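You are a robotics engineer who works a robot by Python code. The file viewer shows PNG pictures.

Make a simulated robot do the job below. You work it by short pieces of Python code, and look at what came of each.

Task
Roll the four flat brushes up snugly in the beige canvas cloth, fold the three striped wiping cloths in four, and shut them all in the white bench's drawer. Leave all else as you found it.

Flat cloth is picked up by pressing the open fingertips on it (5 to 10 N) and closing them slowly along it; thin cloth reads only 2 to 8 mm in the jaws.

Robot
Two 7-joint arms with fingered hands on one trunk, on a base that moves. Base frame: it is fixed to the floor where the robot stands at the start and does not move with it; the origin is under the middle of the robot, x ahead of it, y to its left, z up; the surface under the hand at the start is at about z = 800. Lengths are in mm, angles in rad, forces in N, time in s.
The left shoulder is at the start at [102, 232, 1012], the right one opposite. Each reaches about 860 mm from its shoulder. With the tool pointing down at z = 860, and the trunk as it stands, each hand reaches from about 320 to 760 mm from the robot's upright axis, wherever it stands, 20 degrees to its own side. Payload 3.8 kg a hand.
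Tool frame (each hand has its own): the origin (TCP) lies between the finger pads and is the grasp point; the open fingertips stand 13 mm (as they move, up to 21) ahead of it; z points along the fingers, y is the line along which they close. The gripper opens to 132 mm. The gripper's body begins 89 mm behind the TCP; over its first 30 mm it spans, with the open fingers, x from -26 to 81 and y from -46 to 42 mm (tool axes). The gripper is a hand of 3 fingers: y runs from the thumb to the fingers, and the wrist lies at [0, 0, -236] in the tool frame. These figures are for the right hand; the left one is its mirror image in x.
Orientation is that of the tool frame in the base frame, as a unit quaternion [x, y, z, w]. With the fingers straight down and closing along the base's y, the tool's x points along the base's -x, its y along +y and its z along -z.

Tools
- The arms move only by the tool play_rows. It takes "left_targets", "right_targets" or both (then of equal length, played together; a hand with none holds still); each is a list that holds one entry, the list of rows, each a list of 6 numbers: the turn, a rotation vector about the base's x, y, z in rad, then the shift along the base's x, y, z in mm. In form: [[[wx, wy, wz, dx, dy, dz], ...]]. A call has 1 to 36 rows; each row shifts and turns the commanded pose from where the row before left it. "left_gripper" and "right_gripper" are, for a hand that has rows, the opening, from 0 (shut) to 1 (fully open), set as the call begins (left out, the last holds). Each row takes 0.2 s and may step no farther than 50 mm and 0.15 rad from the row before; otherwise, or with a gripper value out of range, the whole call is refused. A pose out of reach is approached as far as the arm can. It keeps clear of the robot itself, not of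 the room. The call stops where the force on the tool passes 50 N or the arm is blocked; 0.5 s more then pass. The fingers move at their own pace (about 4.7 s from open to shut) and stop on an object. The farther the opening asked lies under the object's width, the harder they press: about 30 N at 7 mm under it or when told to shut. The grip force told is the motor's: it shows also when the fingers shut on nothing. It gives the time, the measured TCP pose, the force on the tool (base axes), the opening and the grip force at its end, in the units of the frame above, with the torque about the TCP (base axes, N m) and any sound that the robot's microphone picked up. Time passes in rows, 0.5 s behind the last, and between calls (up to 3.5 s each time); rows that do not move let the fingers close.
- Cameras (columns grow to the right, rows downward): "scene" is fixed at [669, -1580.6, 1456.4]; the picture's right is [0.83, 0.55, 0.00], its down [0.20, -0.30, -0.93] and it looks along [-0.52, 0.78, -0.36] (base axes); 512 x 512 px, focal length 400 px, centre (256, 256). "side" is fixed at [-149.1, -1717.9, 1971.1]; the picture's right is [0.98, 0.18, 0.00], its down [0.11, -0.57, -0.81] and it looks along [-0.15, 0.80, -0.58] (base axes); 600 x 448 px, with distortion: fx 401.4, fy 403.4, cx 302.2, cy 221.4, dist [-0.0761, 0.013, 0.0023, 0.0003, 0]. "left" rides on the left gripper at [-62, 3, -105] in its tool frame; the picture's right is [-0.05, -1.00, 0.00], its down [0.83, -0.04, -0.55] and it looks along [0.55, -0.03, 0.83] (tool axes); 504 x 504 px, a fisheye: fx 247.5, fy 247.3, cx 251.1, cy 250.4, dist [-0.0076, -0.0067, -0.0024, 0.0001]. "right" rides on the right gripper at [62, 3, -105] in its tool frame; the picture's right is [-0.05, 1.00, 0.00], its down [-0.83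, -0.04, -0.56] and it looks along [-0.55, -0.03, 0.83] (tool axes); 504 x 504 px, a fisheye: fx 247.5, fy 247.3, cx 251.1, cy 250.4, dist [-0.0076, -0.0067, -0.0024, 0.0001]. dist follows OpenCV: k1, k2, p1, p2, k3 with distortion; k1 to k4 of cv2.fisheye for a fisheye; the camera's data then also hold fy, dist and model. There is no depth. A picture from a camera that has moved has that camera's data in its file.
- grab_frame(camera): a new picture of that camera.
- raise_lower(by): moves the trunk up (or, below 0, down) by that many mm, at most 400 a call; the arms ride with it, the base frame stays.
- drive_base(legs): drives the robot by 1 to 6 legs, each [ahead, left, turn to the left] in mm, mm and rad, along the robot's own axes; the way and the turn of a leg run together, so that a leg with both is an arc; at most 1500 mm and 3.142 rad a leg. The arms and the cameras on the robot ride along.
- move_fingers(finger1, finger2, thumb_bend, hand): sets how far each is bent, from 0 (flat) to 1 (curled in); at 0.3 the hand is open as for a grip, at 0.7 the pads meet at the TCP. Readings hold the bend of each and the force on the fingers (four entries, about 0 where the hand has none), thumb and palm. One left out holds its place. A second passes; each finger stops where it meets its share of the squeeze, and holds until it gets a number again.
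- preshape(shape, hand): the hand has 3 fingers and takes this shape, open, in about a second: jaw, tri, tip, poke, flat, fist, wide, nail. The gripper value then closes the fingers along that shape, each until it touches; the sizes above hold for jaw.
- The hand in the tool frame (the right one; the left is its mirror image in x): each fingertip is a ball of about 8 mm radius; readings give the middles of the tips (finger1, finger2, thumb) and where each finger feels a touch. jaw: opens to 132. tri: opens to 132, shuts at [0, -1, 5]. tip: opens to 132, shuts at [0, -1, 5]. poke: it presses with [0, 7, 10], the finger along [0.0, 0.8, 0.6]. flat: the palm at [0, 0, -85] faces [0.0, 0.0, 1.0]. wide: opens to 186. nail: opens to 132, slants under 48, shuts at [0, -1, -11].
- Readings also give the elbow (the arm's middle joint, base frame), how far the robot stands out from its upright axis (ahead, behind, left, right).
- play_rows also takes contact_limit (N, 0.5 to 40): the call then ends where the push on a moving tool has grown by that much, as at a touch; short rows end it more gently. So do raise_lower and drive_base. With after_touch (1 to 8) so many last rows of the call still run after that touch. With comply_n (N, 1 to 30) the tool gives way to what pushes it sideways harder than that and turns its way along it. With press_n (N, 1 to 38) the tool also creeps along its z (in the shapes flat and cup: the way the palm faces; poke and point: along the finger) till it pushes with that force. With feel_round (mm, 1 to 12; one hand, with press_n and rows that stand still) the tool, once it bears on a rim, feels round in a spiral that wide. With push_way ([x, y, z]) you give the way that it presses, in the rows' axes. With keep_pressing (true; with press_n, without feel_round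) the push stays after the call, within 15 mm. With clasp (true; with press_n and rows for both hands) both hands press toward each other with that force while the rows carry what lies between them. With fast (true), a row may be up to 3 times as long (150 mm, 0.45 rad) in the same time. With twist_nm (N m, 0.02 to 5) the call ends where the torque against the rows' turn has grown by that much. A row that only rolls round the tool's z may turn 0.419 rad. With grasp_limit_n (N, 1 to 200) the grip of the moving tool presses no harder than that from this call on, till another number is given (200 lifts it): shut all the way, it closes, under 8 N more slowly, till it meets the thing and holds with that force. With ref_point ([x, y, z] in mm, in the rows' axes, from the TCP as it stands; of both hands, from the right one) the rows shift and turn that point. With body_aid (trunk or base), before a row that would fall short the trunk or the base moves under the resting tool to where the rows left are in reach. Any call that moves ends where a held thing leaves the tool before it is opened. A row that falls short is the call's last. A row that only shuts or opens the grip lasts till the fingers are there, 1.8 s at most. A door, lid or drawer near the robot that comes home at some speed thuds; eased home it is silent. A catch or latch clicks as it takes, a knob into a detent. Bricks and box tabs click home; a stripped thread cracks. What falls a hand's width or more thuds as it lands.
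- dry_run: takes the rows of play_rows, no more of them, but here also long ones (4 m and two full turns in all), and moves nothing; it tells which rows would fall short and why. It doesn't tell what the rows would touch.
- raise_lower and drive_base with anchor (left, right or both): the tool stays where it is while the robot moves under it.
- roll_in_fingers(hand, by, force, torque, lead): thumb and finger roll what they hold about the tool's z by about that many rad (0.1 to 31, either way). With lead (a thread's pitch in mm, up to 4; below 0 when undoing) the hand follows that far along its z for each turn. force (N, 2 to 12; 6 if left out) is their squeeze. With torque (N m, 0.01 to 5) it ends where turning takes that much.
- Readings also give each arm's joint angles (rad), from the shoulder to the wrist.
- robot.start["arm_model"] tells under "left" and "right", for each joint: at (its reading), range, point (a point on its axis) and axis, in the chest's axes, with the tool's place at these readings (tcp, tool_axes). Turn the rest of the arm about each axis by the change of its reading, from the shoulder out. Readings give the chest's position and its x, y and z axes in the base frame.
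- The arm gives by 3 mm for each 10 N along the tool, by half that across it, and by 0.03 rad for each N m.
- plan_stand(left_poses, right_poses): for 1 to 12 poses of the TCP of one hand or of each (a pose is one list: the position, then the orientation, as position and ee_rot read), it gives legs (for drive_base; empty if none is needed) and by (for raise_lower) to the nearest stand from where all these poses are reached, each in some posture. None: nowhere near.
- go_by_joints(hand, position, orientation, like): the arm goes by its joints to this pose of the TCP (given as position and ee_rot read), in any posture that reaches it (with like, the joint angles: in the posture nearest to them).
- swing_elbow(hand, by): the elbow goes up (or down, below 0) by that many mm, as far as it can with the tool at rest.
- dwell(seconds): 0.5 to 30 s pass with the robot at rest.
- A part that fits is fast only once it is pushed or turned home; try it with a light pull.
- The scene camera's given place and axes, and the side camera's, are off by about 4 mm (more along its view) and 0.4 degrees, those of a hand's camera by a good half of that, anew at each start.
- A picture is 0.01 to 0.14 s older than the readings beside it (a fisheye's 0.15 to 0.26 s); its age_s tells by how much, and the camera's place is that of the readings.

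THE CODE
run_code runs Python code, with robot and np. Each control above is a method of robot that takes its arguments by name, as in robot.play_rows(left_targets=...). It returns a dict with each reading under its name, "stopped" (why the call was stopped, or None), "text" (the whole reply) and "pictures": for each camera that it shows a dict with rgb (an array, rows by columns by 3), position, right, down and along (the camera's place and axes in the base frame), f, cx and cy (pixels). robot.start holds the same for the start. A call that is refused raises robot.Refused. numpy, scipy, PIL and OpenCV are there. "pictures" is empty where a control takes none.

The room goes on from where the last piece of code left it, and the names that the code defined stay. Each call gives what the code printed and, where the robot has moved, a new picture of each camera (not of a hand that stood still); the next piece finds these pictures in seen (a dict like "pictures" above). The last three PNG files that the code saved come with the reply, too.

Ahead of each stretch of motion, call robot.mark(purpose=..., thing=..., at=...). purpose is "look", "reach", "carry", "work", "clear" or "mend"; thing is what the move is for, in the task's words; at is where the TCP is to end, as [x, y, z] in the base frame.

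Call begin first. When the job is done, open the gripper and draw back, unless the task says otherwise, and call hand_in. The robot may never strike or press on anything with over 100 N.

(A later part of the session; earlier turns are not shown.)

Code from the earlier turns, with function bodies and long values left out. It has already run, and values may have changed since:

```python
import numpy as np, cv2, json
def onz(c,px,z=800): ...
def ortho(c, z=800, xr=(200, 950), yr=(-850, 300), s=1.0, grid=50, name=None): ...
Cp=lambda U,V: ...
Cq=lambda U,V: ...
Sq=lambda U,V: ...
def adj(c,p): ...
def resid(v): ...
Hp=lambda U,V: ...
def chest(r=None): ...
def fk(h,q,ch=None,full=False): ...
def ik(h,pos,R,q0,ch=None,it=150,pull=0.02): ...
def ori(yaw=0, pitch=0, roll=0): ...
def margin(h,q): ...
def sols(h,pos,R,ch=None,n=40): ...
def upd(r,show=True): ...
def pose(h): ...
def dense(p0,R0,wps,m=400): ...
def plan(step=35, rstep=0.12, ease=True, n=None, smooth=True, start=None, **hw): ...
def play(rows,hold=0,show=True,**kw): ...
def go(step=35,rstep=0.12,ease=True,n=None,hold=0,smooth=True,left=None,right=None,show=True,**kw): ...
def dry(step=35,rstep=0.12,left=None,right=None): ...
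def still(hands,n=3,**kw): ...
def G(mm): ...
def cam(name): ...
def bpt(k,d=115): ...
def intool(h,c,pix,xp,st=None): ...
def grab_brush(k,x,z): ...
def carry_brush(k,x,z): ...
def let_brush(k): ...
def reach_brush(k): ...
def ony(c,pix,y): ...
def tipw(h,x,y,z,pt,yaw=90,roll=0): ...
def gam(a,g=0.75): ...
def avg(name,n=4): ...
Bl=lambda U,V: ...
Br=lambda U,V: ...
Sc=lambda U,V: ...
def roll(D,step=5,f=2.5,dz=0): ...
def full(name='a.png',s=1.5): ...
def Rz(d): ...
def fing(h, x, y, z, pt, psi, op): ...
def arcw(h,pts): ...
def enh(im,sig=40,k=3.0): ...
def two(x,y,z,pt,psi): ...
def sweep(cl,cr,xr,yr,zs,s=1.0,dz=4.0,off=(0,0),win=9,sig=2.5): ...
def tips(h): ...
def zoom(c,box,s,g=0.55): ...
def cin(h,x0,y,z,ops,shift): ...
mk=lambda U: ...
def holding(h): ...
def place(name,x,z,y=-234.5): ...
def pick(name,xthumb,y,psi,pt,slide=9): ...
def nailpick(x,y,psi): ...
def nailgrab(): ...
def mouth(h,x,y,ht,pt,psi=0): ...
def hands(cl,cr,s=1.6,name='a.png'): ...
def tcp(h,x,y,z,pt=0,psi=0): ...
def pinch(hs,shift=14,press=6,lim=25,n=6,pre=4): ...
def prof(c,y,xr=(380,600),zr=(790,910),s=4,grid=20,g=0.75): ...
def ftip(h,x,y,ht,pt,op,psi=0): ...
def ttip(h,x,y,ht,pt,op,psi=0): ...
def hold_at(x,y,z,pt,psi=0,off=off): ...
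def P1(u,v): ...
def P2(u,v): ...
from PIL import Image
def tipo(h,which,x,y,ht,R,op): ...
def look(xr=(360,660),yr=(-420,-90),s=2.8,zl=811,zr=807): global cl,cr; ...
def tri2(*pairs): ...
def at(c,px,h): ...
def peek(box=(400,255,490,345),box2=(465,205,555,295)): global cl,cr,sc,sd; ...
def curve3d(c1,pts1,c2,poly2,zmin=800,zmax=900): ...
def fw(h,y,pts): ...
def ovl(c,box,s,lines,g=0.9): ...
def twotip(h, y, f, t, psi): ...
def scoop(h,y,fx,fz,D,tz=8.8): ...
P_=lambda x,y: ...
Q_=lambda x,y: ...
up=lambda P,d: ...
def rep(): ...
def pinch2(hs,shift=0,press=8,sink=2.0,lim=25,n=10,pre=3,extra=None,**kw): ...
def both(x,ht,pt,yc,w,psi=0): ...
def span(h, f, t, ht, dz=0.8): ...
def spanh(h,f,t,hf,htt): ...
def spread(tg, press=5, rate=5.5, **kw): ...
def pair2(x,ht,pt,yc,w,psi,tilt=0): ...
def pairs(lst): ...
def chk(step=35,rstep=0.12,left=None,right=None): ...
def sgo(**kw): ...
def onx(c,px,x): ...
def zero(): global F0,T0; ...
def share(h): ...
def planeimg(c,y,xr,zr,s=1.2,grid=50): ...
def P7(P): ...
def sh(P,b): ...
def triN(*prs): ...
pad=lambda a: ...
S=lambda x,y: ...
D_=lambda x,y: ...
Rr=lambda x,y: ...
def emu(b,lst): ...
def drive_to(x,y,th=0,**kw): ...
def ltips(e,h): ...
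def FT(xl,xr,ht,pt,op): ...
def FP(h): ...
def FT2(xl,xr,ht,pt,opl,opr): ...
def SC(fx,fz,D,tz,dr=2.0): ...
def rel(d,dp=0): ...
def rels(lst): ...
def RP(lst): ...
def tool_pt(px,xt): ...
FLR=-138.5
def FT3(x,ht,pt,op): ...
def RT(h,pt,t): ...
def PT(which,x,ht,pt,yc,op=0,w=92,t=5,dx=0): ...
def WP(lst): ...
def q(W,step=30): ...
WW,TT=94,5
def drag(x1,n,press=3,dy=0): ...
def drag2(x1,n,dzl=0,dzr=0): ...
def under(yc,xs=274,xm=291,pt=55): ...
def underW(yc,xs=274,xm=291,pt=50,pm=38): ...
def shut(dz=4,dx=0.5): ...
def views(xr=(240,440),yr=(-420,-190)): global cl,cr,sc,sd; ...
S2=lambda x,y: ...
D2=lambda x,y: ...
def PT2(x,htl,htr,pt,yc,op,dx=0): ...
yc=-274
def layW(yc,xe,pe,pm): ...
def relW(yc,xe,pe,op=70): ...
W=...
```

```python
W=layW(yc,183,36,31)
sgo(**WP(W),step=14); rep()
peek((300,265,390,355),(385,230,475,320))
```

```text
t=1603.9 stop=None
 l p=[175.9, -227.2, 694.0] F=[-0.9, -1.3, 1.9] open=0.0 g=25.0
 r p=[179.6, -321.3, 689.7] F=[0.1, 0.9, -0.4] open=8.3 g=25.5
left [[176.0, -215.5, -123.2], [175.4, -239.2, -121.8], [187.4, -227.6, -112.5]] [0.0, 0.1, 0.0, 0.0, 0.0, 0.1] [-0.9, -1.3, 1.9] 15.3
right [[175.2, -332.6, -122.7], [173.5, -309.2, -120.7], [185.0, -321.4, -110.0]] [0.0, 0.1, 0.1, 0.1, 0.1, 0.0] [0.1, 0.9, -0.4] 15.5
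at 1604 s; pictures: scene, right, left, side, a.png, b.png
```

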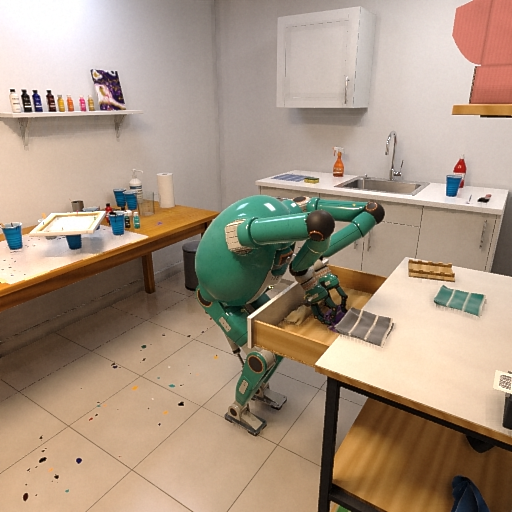

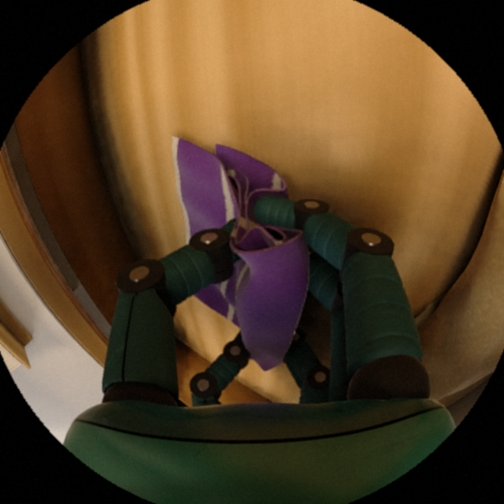

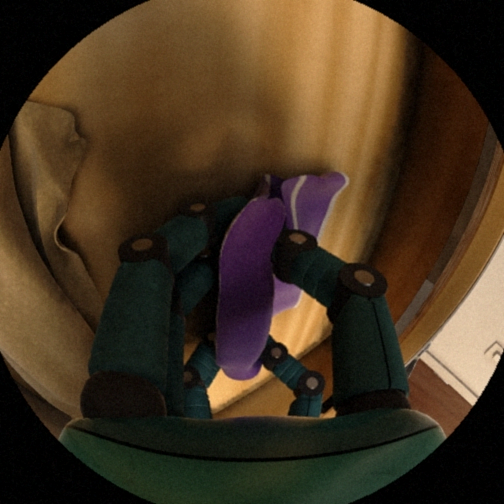

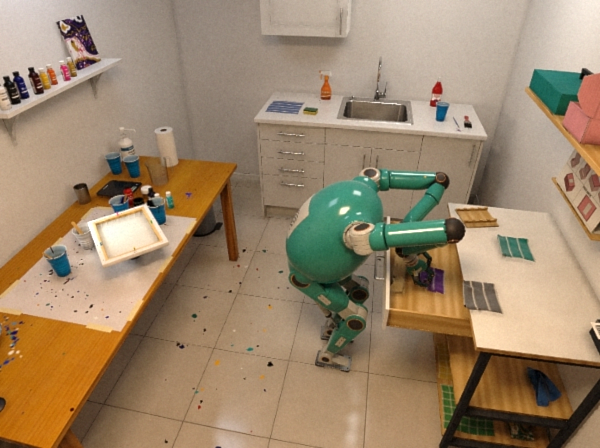

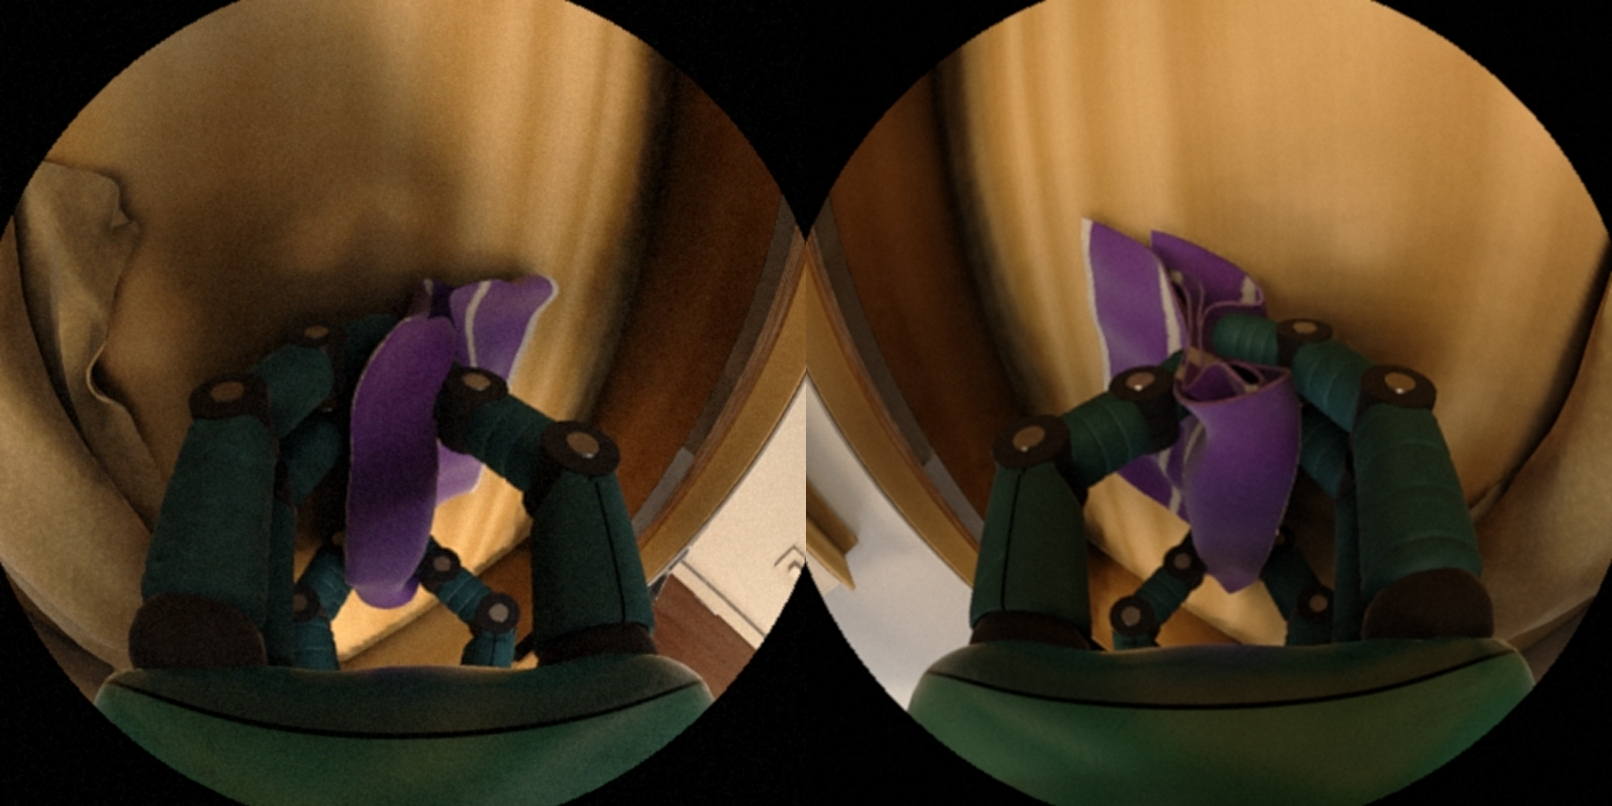

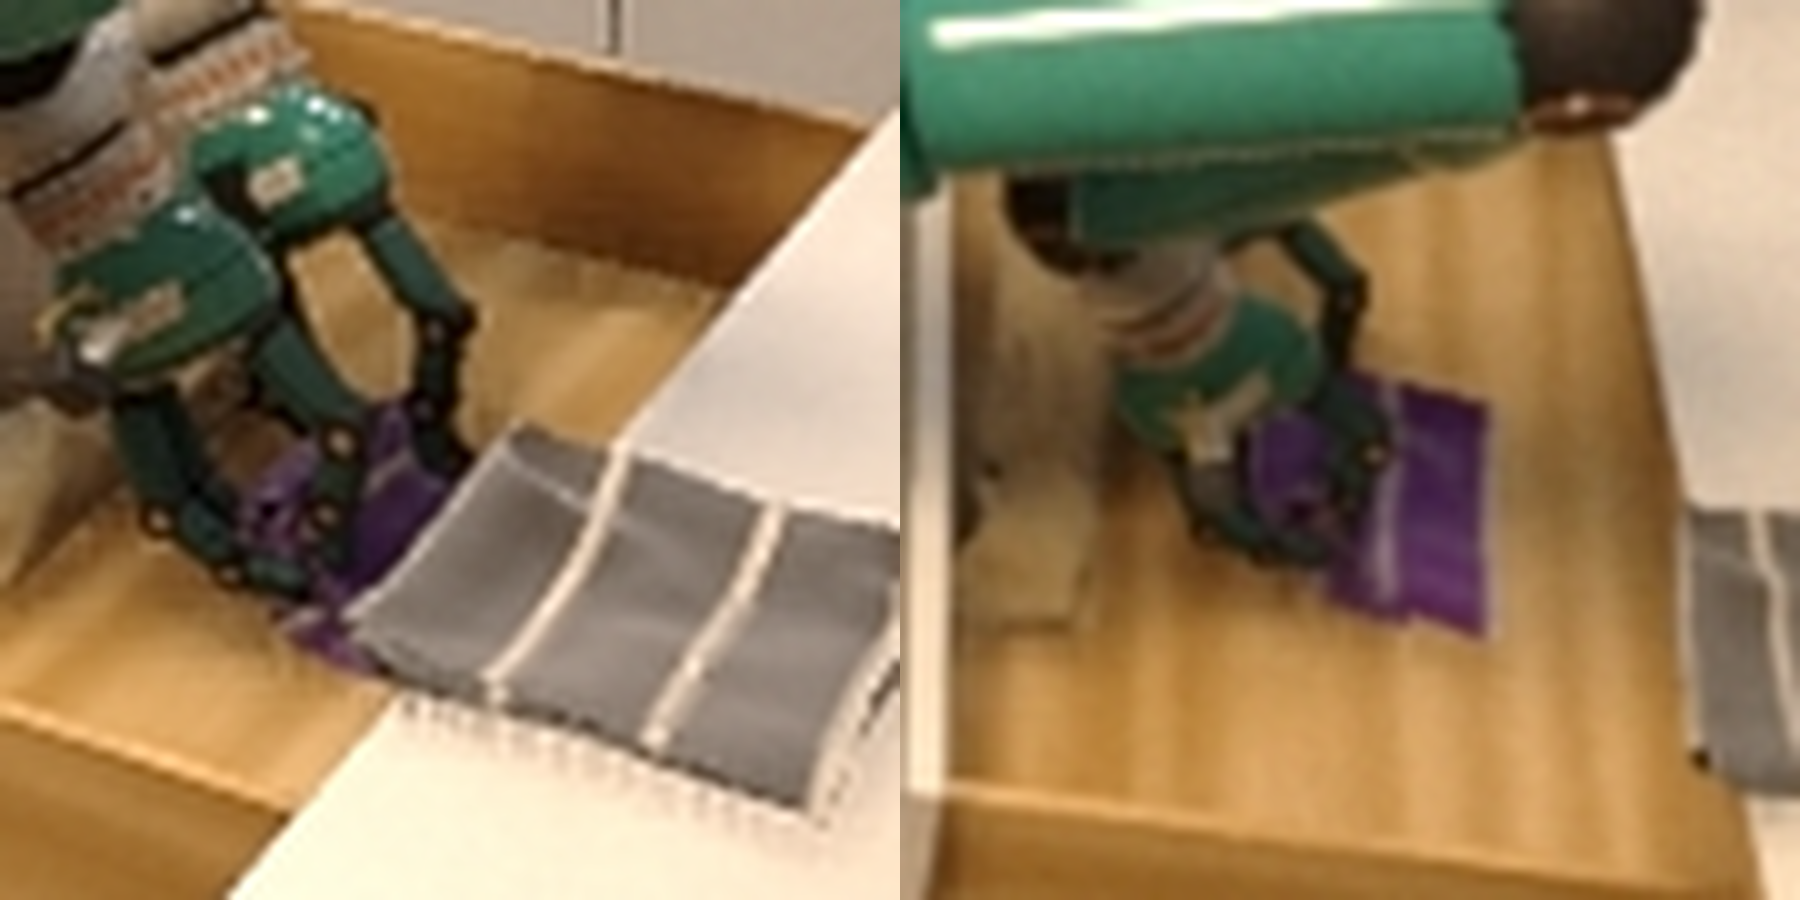

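```python
cl=avg('left',5); cr=avg('right',5)
for uv in [(175,137),(217,144),(286,187)]: print('R',uv,onz(cr,uv,666).round(0),onz(cr,uv,672).round(0))
for uv in [(347,178),(265,176)]: print('L',uv,onz(cl,uv,670).round(0),onz(cl,uv,682).round(0))
def bright(a,g=0.6): return (255*(a/255.)**g).astype(np.uint8)
Image.fromarray(np.hstack([bright(zoom(cl,(160,140,370,380),4.6,0.6),0.55),bright(zoom(cr,(150,110,360,350),4.6,0.6),0.7)])).save('a.png')
```

```text
R (175, 137) [ 257. -361.  666.] [ 249. -363.  672.]
R (217, 144) [ 218. -358.  666.] [ 212. -360.  672.]
R (286, 187) [ 174. -340.  666.] [ 170. -344.  672.]
L (347, 178) [ 292. -223.  670.] [ 271. -215.  682.]
L (265, 176) [ 202. -207.  670.] [ 191. -201.  682.]
at 1604 s; pictures: a.png
```

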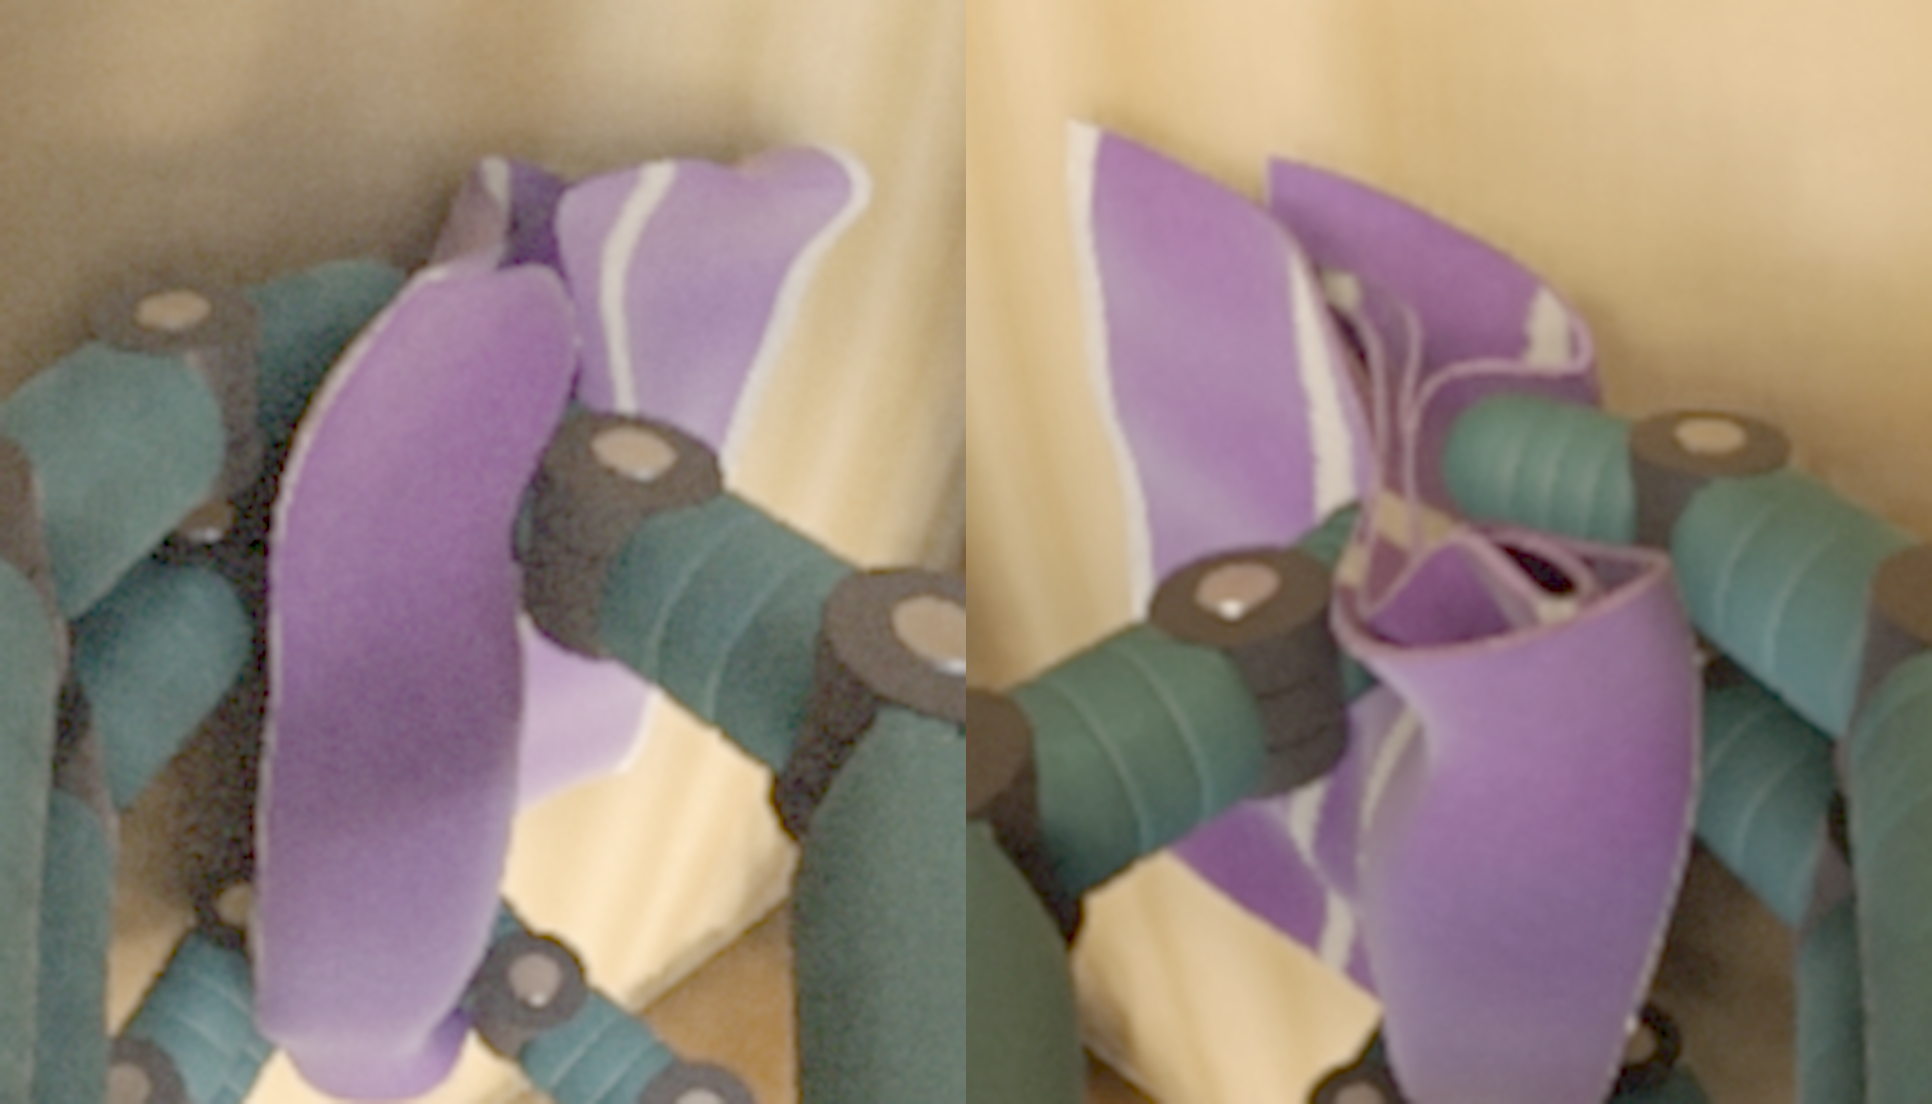

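```python
def M(x,h,p,yc_=None): return PT('m',x,FLR+h,p,yc if yc_ is None else yc_,0,WW,TT)
W1=[M(200,58,31),M(236,100,31),M(268,121,38),M(282,114,44)]
W2=[M(282,86,44),M(256,76,37),M(222,60,32),M(198,38,33),M(186,21,36)]
print(q(W1,18),q(W1+W2,14),q(W1+W2,35))
robot.mark(purpose='mend',thing='purple striped wiping cloth',at=W2[-1]['right'][0].round().tolist())
sgo(**WP(W1),step=16); rep()
cl=avg('left',3); cr=avg('right',3)
Image.fromarray(np.hstack([bright(zoom(cl,(150,120,360,360),4.6,0.6),0.7),bright(zoom(cr,(150,90,360,330),4.6,0.6),0.7)])).save('a.png')
sd=avg('side',3); Image.fromarray(zoom(sd,(415,235,485,305),12,0.7)).save('b.png')
```

```text
(True, '') (True, '') (True, '')
t=1607.1 stop=None
 l p=[275.9, -226.2, 785.5] F=[-0.2, -0.6, 0.9] open=0.0 g=25.3
 r p=[278.8, -321.2, 781.8] F=[-0.1, 0.1, -0.3] open=8.3 g=24.6
left [[277.5, -214.5, -32.0], [276.7, -238.2, -30.7], [287.3, -226.6, -19.8]] [0.0, 0.0, 0.0, 0.0, 0.0, 0.0] [-0.2, -0.6, 0.9] 15.3
right [[275.7, -332.5, -31.0], [274.0, -309.1, -29.5], [283.7, -321.4, -17.2]] [0.0, 0.0, 0.0, 0.0, 0.1, 0.1] [-0.1, 0.1, -0.3] 15.5
at 1608 s; pictures: scene, right, left, side, a.png, b.png
```

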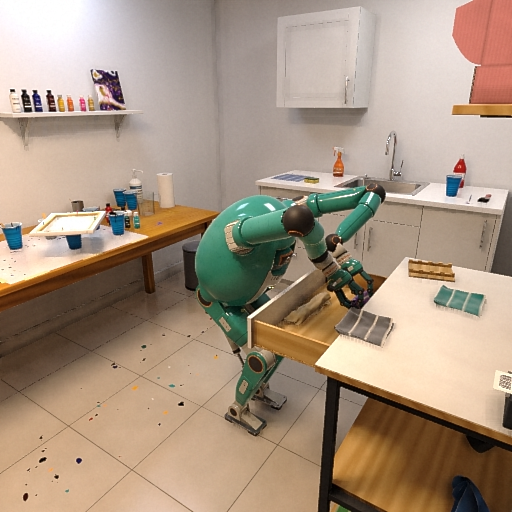

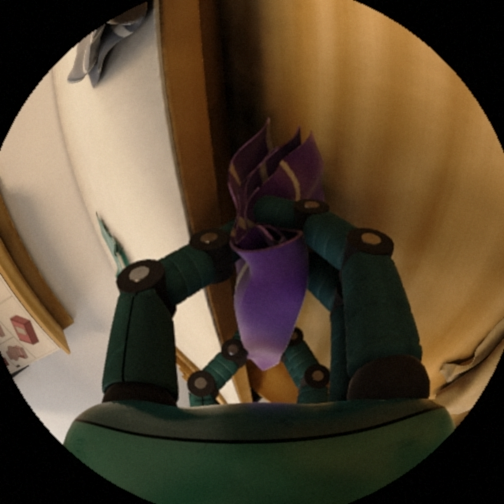

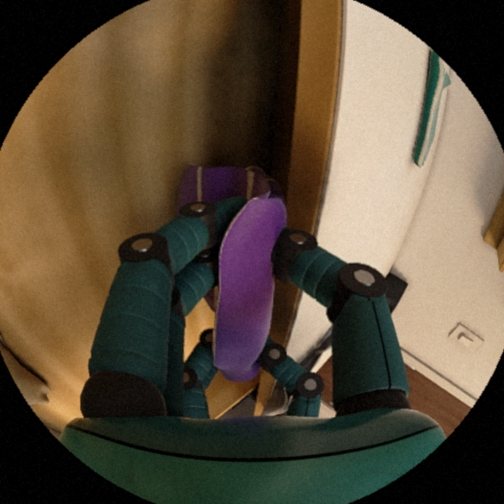

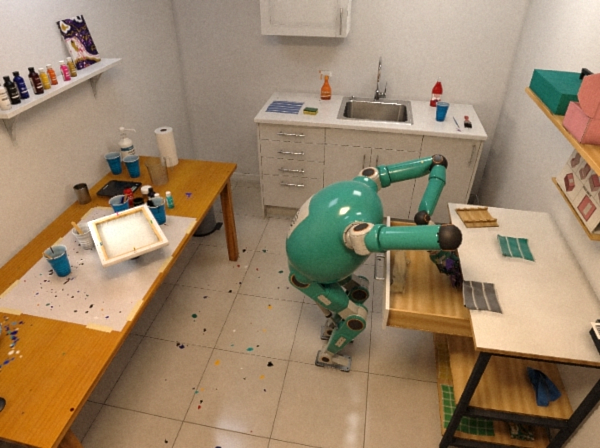

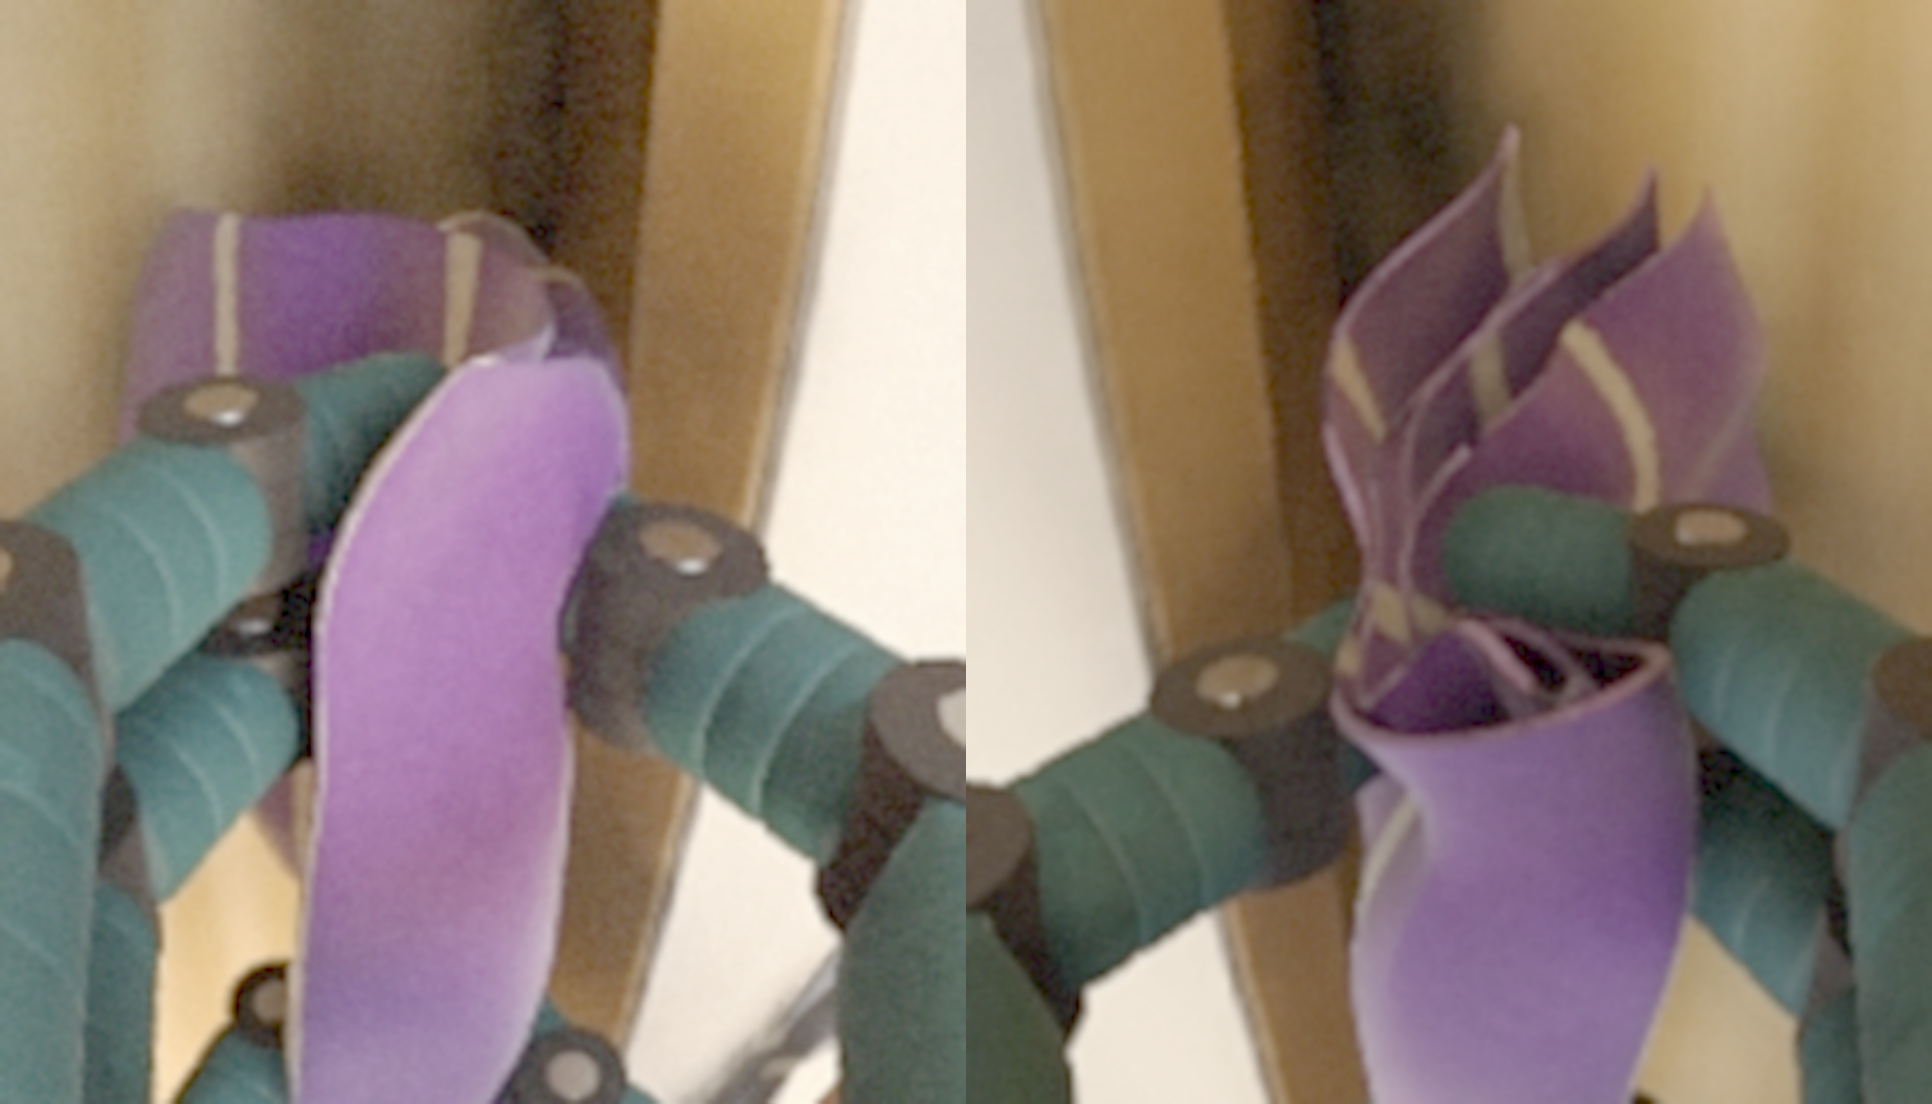

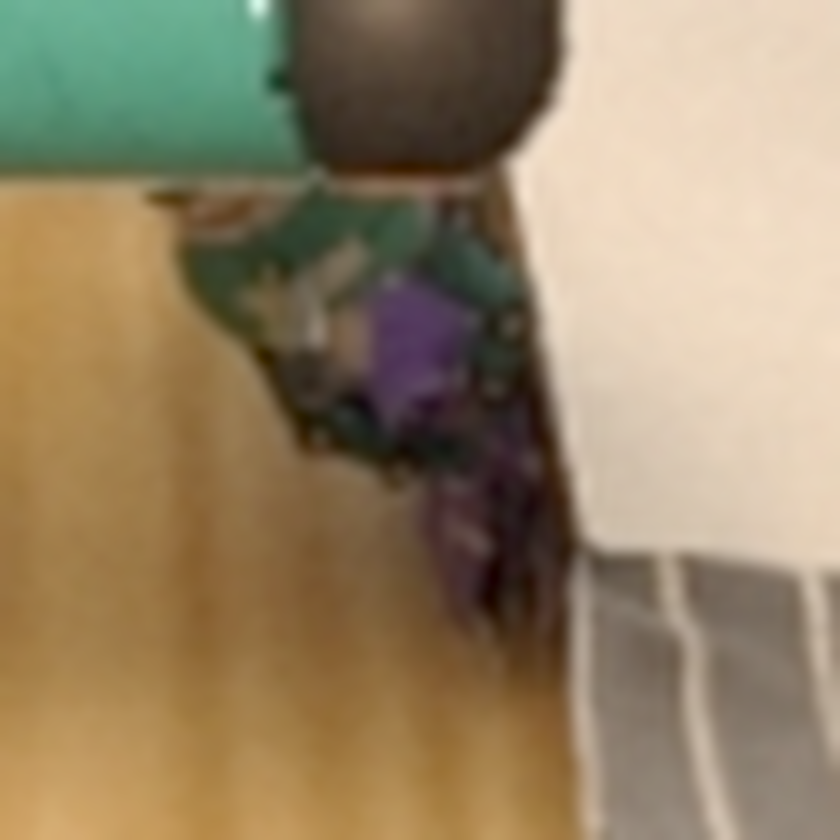

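```python
print([onz(cr,(311,131),z).round(0) for z in (690,700)],[onz(cl,(188,166),z).round(0) for z in (672,685)])
W2=[M(281,84,44),M(256,73,37),M(222,59,32),M(196,38,33),M(183,21,36)]
robot.mark(purpose='carry',thing='purple striped wiping cloth',at=W2[-1]['right'][0].round().tolist())
sgo(**WP(W2),step=13); rep()
cl=avg('left',3); cr=avg('right',3)
Image.fromarray(np.hstack([bright(zoom(cl,(160,140,370,380),4.6,0.6),0.6),bright(zoom(cr,(150,110,360,350),4.6,0.6),0.7)])).save('a.png')
sd=avg('side',3); Image.fromarray(zoom(sd,(400,245,470,315),12,0.7)).save('b.png')
```

```text
[array([ 303., -356.,  690.]), array([ 297., -358.,  700.])] [array([ 308., -226.,  672.]), array([ 301., -221.,  685.])]
t=1611.1 stop=None
 l p=[177.0, -226.8, 693.2] F=[-0.1, -0.7, 1.6] open=0.0 g=24.9
 r p=[179.6, -321.1, 689.1] F=[0.2, 0.4, -0.3] open=8.3 g=24.6
left [[177.0, -215.0, -124.0], [176.6, -238.8, -122.6], [188.5, -227.2, -113.3]] [0.0, 0.0, 0.0, 0.1, 0.1, 0.0] [-0.1, -0.7, 1.6] 15.3
right [[175.2, -332.4, -123.3], [173.6, -309.0, -121.4], [185.0, -321.2, -110.6]] [0.1, 0.0, 0.1, 0.0, 0.1, 0.0] [0.2, 0.4, -0.3] 15.5
at 1611 s; pictures: scene, right, left, side, a.png, b.png
```

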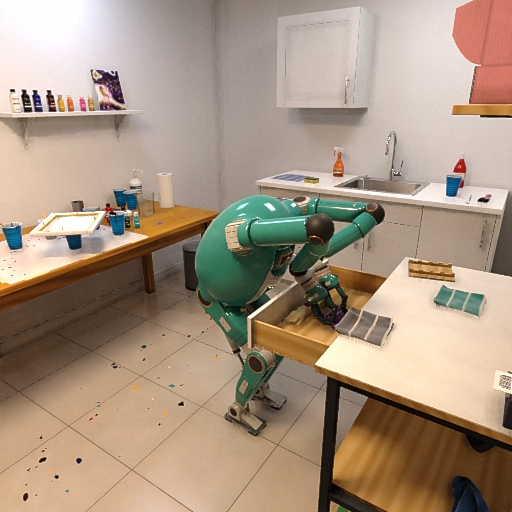

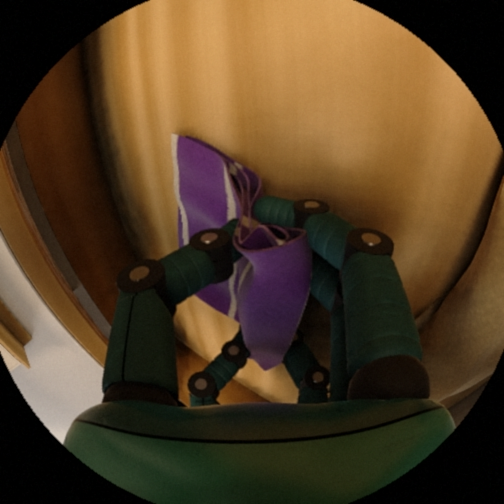

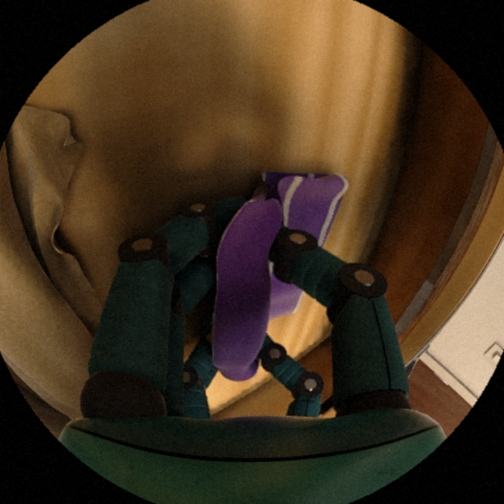

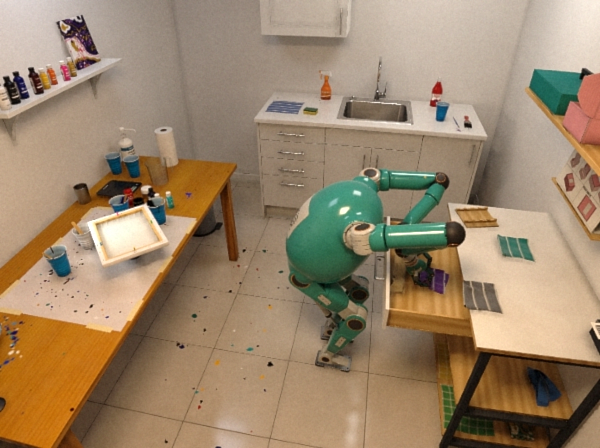

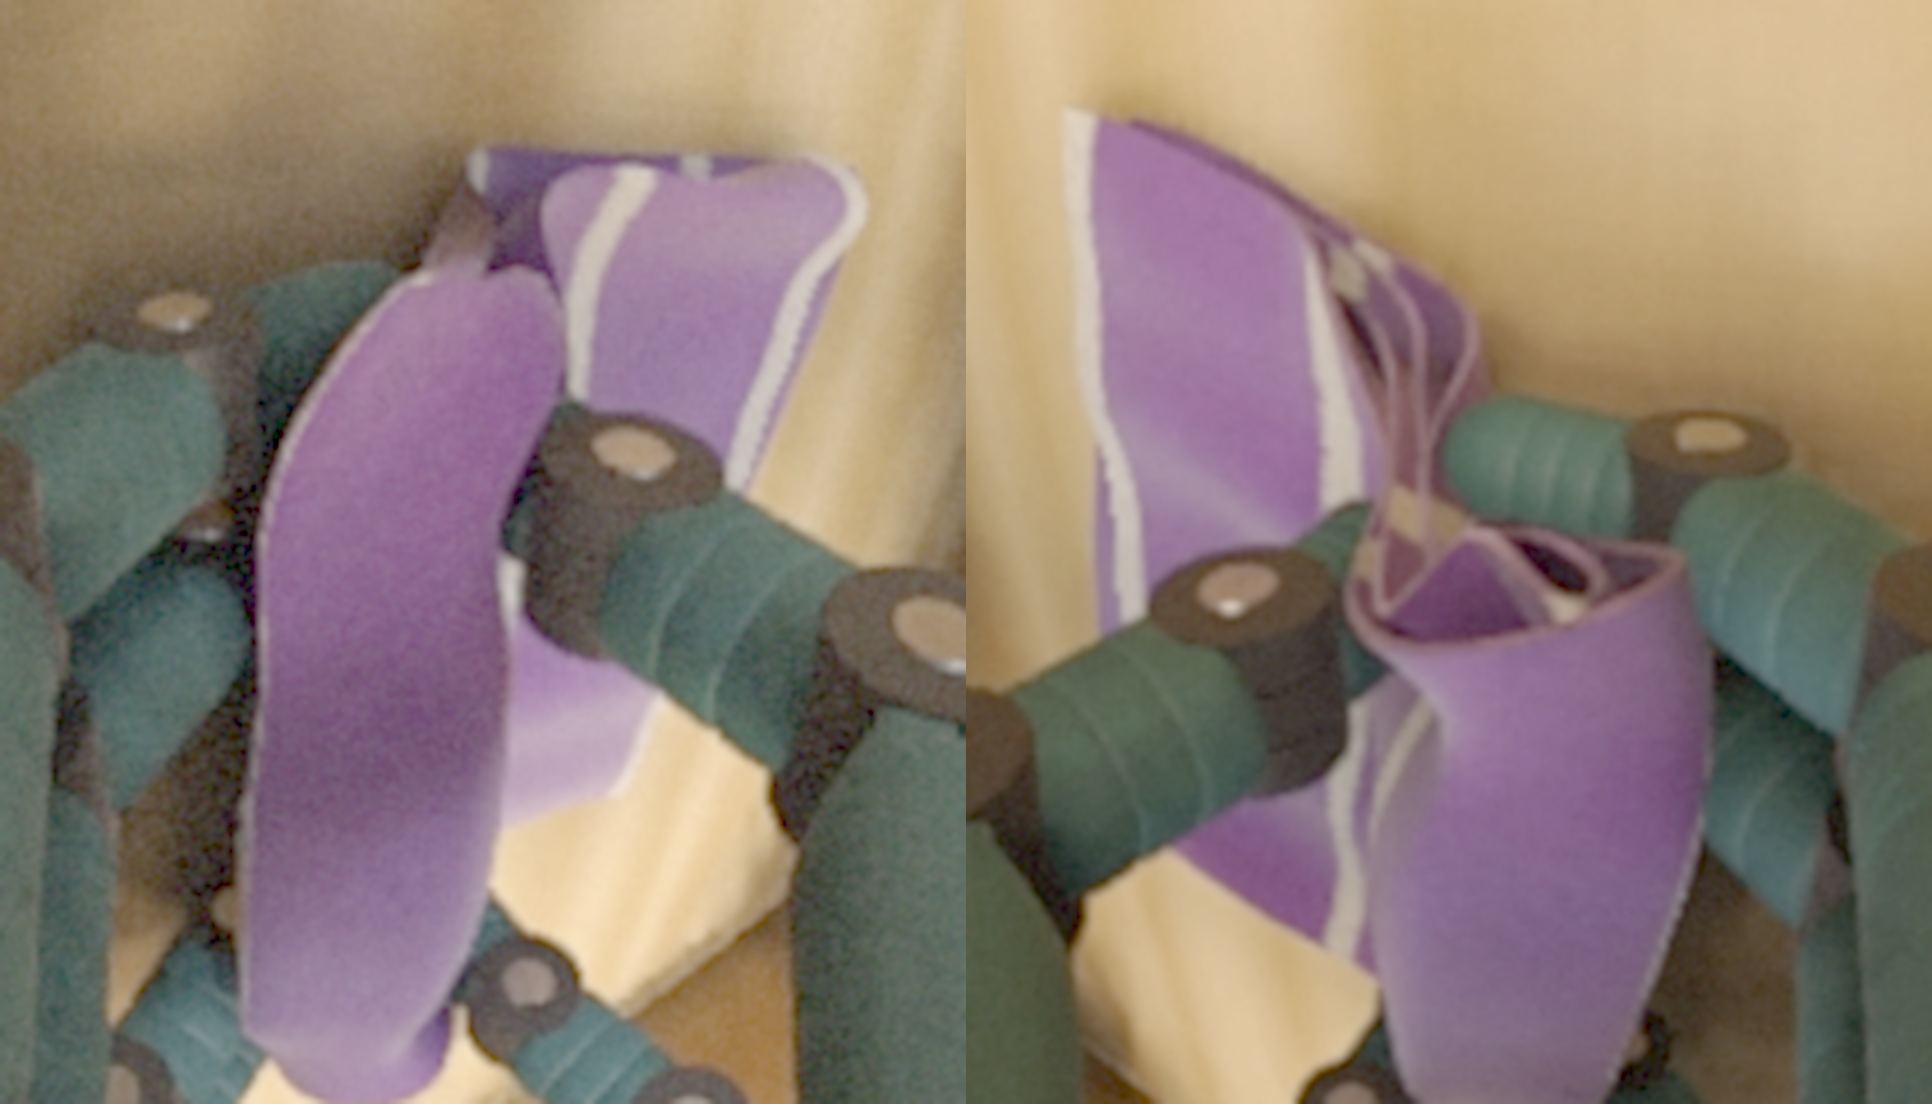

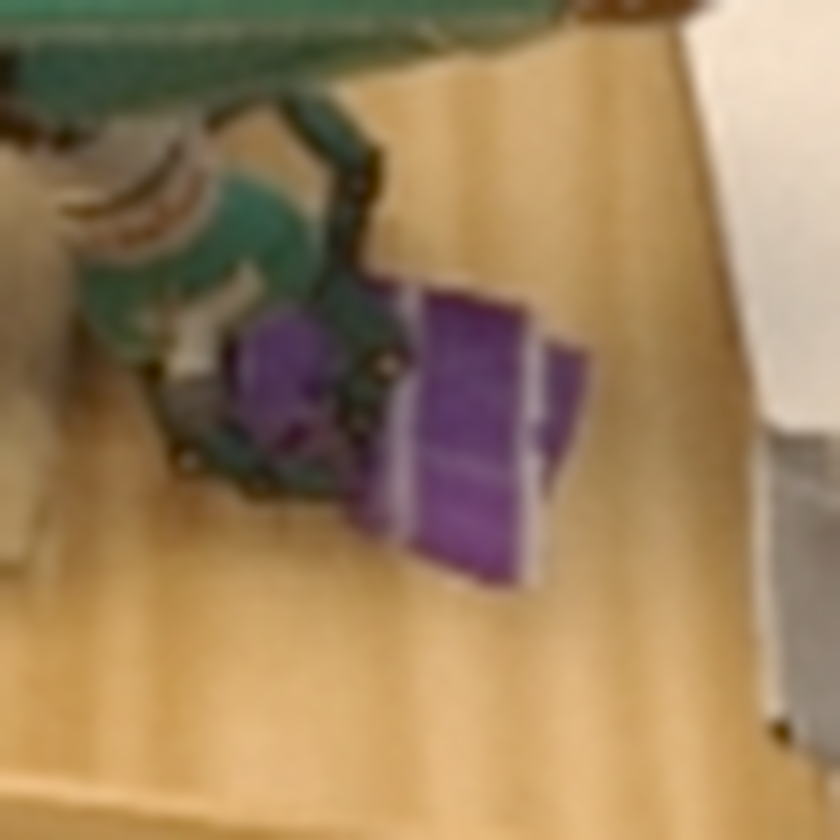

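```python
def Fp(x,h,p,op,yc_=None): return PT('f',x,FLR+h,p,yc if yc_ is None else yc_,op,WW,TT)
W=[Fp(158,16,34,26),Fp(134,15,29,56)]
print(q(W+[Fp(116,18,22,56),Fp(112,50,17,56)],14))
robot.mark(purpose='clear',thing='purple striped wiping cloth',at=W[-1]['right'][0].round().tolist())
sgo(**WP(W),n=11,ease=False,left_gripper=G(56),right_gripper=G(56)); rep()
cl=avg('left',3); cr=avg('right',3)
Image.fromarray(np.hstack([bright(zoom(cl,(60,120,400,400),2.8,0.6),0.6),bright(zoom(cr,(110,100,450,380),2.8,0.6),0.7)])).save('a.png')
sd=avg('side',3); Image.fromarray(zoom(sd,(390,245,460,315),12,0.7)).save('b.png')
```

```text
(False, 'right hand would fall short: row 3 (row 3: joint 3, 4 at its end (1 is at the shoulder); short by 8.0 mm and 0.052 rad; another posture of the ar')
DRY: right hand would fall short: row 2 (row 2: joint 3, 4 at its end (1 is at the shoulder); short by 8.0 mm and 0.035 rad; the last pose is in reach with the trunk moved by 50.0 mm; with body_aid the robot looks for a place from which the rows are in reach)
left fingertips at the last pose, as now bent (base frame): [[157.0, -215.0, 694.0], [156.0, -238.0, 697.0], [170.0, -226.0, 704.0]]
right finger
Traceback (most recent call last):
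  File "code495", line 5, in <module>
    sgo(**WP(W),n=11,ease=False,left_gripper=G(56),right_gripper=G(56)); rep()
    ~~~^^^^^^^^^^^^^^^^^^^^^^^^^^^^^^^^^^^^^^^^^^^^^^^^^^^^^^^^^^^^^^^^
  File "code388", line 9, in sgo
    if not chk(left=kw.get('left'),right=kw.get('right')): raise RuntimeError('out of reach')
                                                           ^^^^^^^^^^^^^^^^^^^^^^^^^^^^^^^^^^
RuntimeError: out of reach
at 1611 s; pictures: scene, side
```

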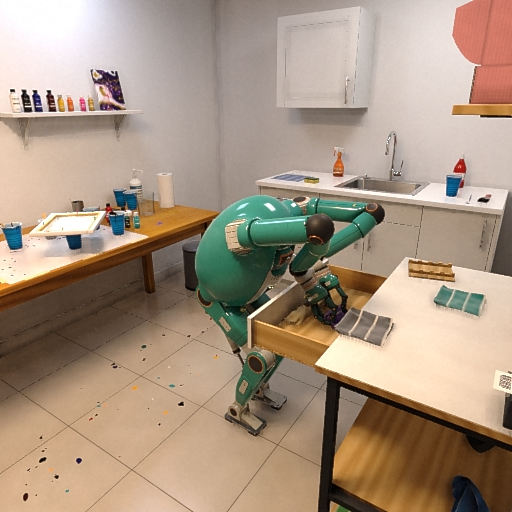

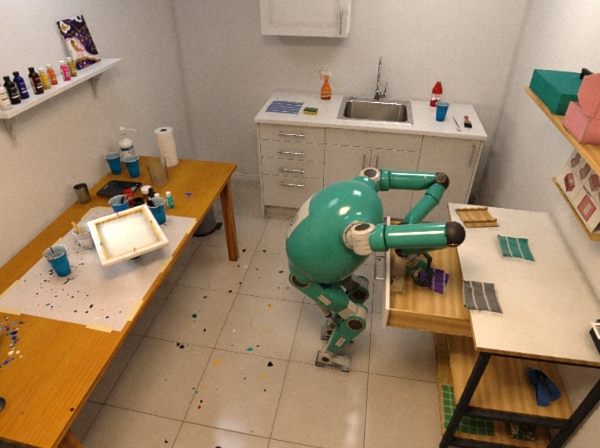

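```python
W=[Fp(158,16,31,28),Fp(134,15,25,62)]
r=q(W+[Fp(115,18,19,84),Fp(112,50,16,84)],14); print(r); assert r[0]
sgo(**WP(W),n=11,ease=False,left_gripper=G(62),right_gripper=G(62)); rep()
cl=avg('left',3); cr=avg('right',3)
Image.fromarray(np.hstack([bright(zoom(cl,(60,120,400,400),2.8,0.6),0.6),bright(zoom(cr,(110,100,450,380),2.8,0.6),0.7)])).save('a.png')
sd=avg('side',3); Image.fromarray(zoom(sd,(390,245,460,315),12,0.7)).save('b.png')
```

```text
(True, '')
t=1613.6 stop=None
 l p=[165.3, -225.6, 704.4] F=[0.1, 0.4, 0.7] open=62.2 g=0.2
 r p=[167.2, -321.6, 700.9] F=[0.0, -0.7, -0.4] open=62.6 g=0.1
left [[135.5, -214.3, -126.4], [134.0, -237.7, -122.6], [206.0, -226.7, -88.8]] [0.1, 0.1, 0.0, 0.1, 0.1, 0.1] [0.1, 0.4, 0.7] 79.7
right [[133.7, -332.7, -124.7], [133.3, -308.9, -122.1], [205.4, -321.2, -88.3]] [0.0, 0.0, 0.1, 0.0, 0.0, 0.0] [0.0, -0.7, -0.4] 80.0
at 1614 s; pictures: scene, right, left, side, a.png, b.png
```

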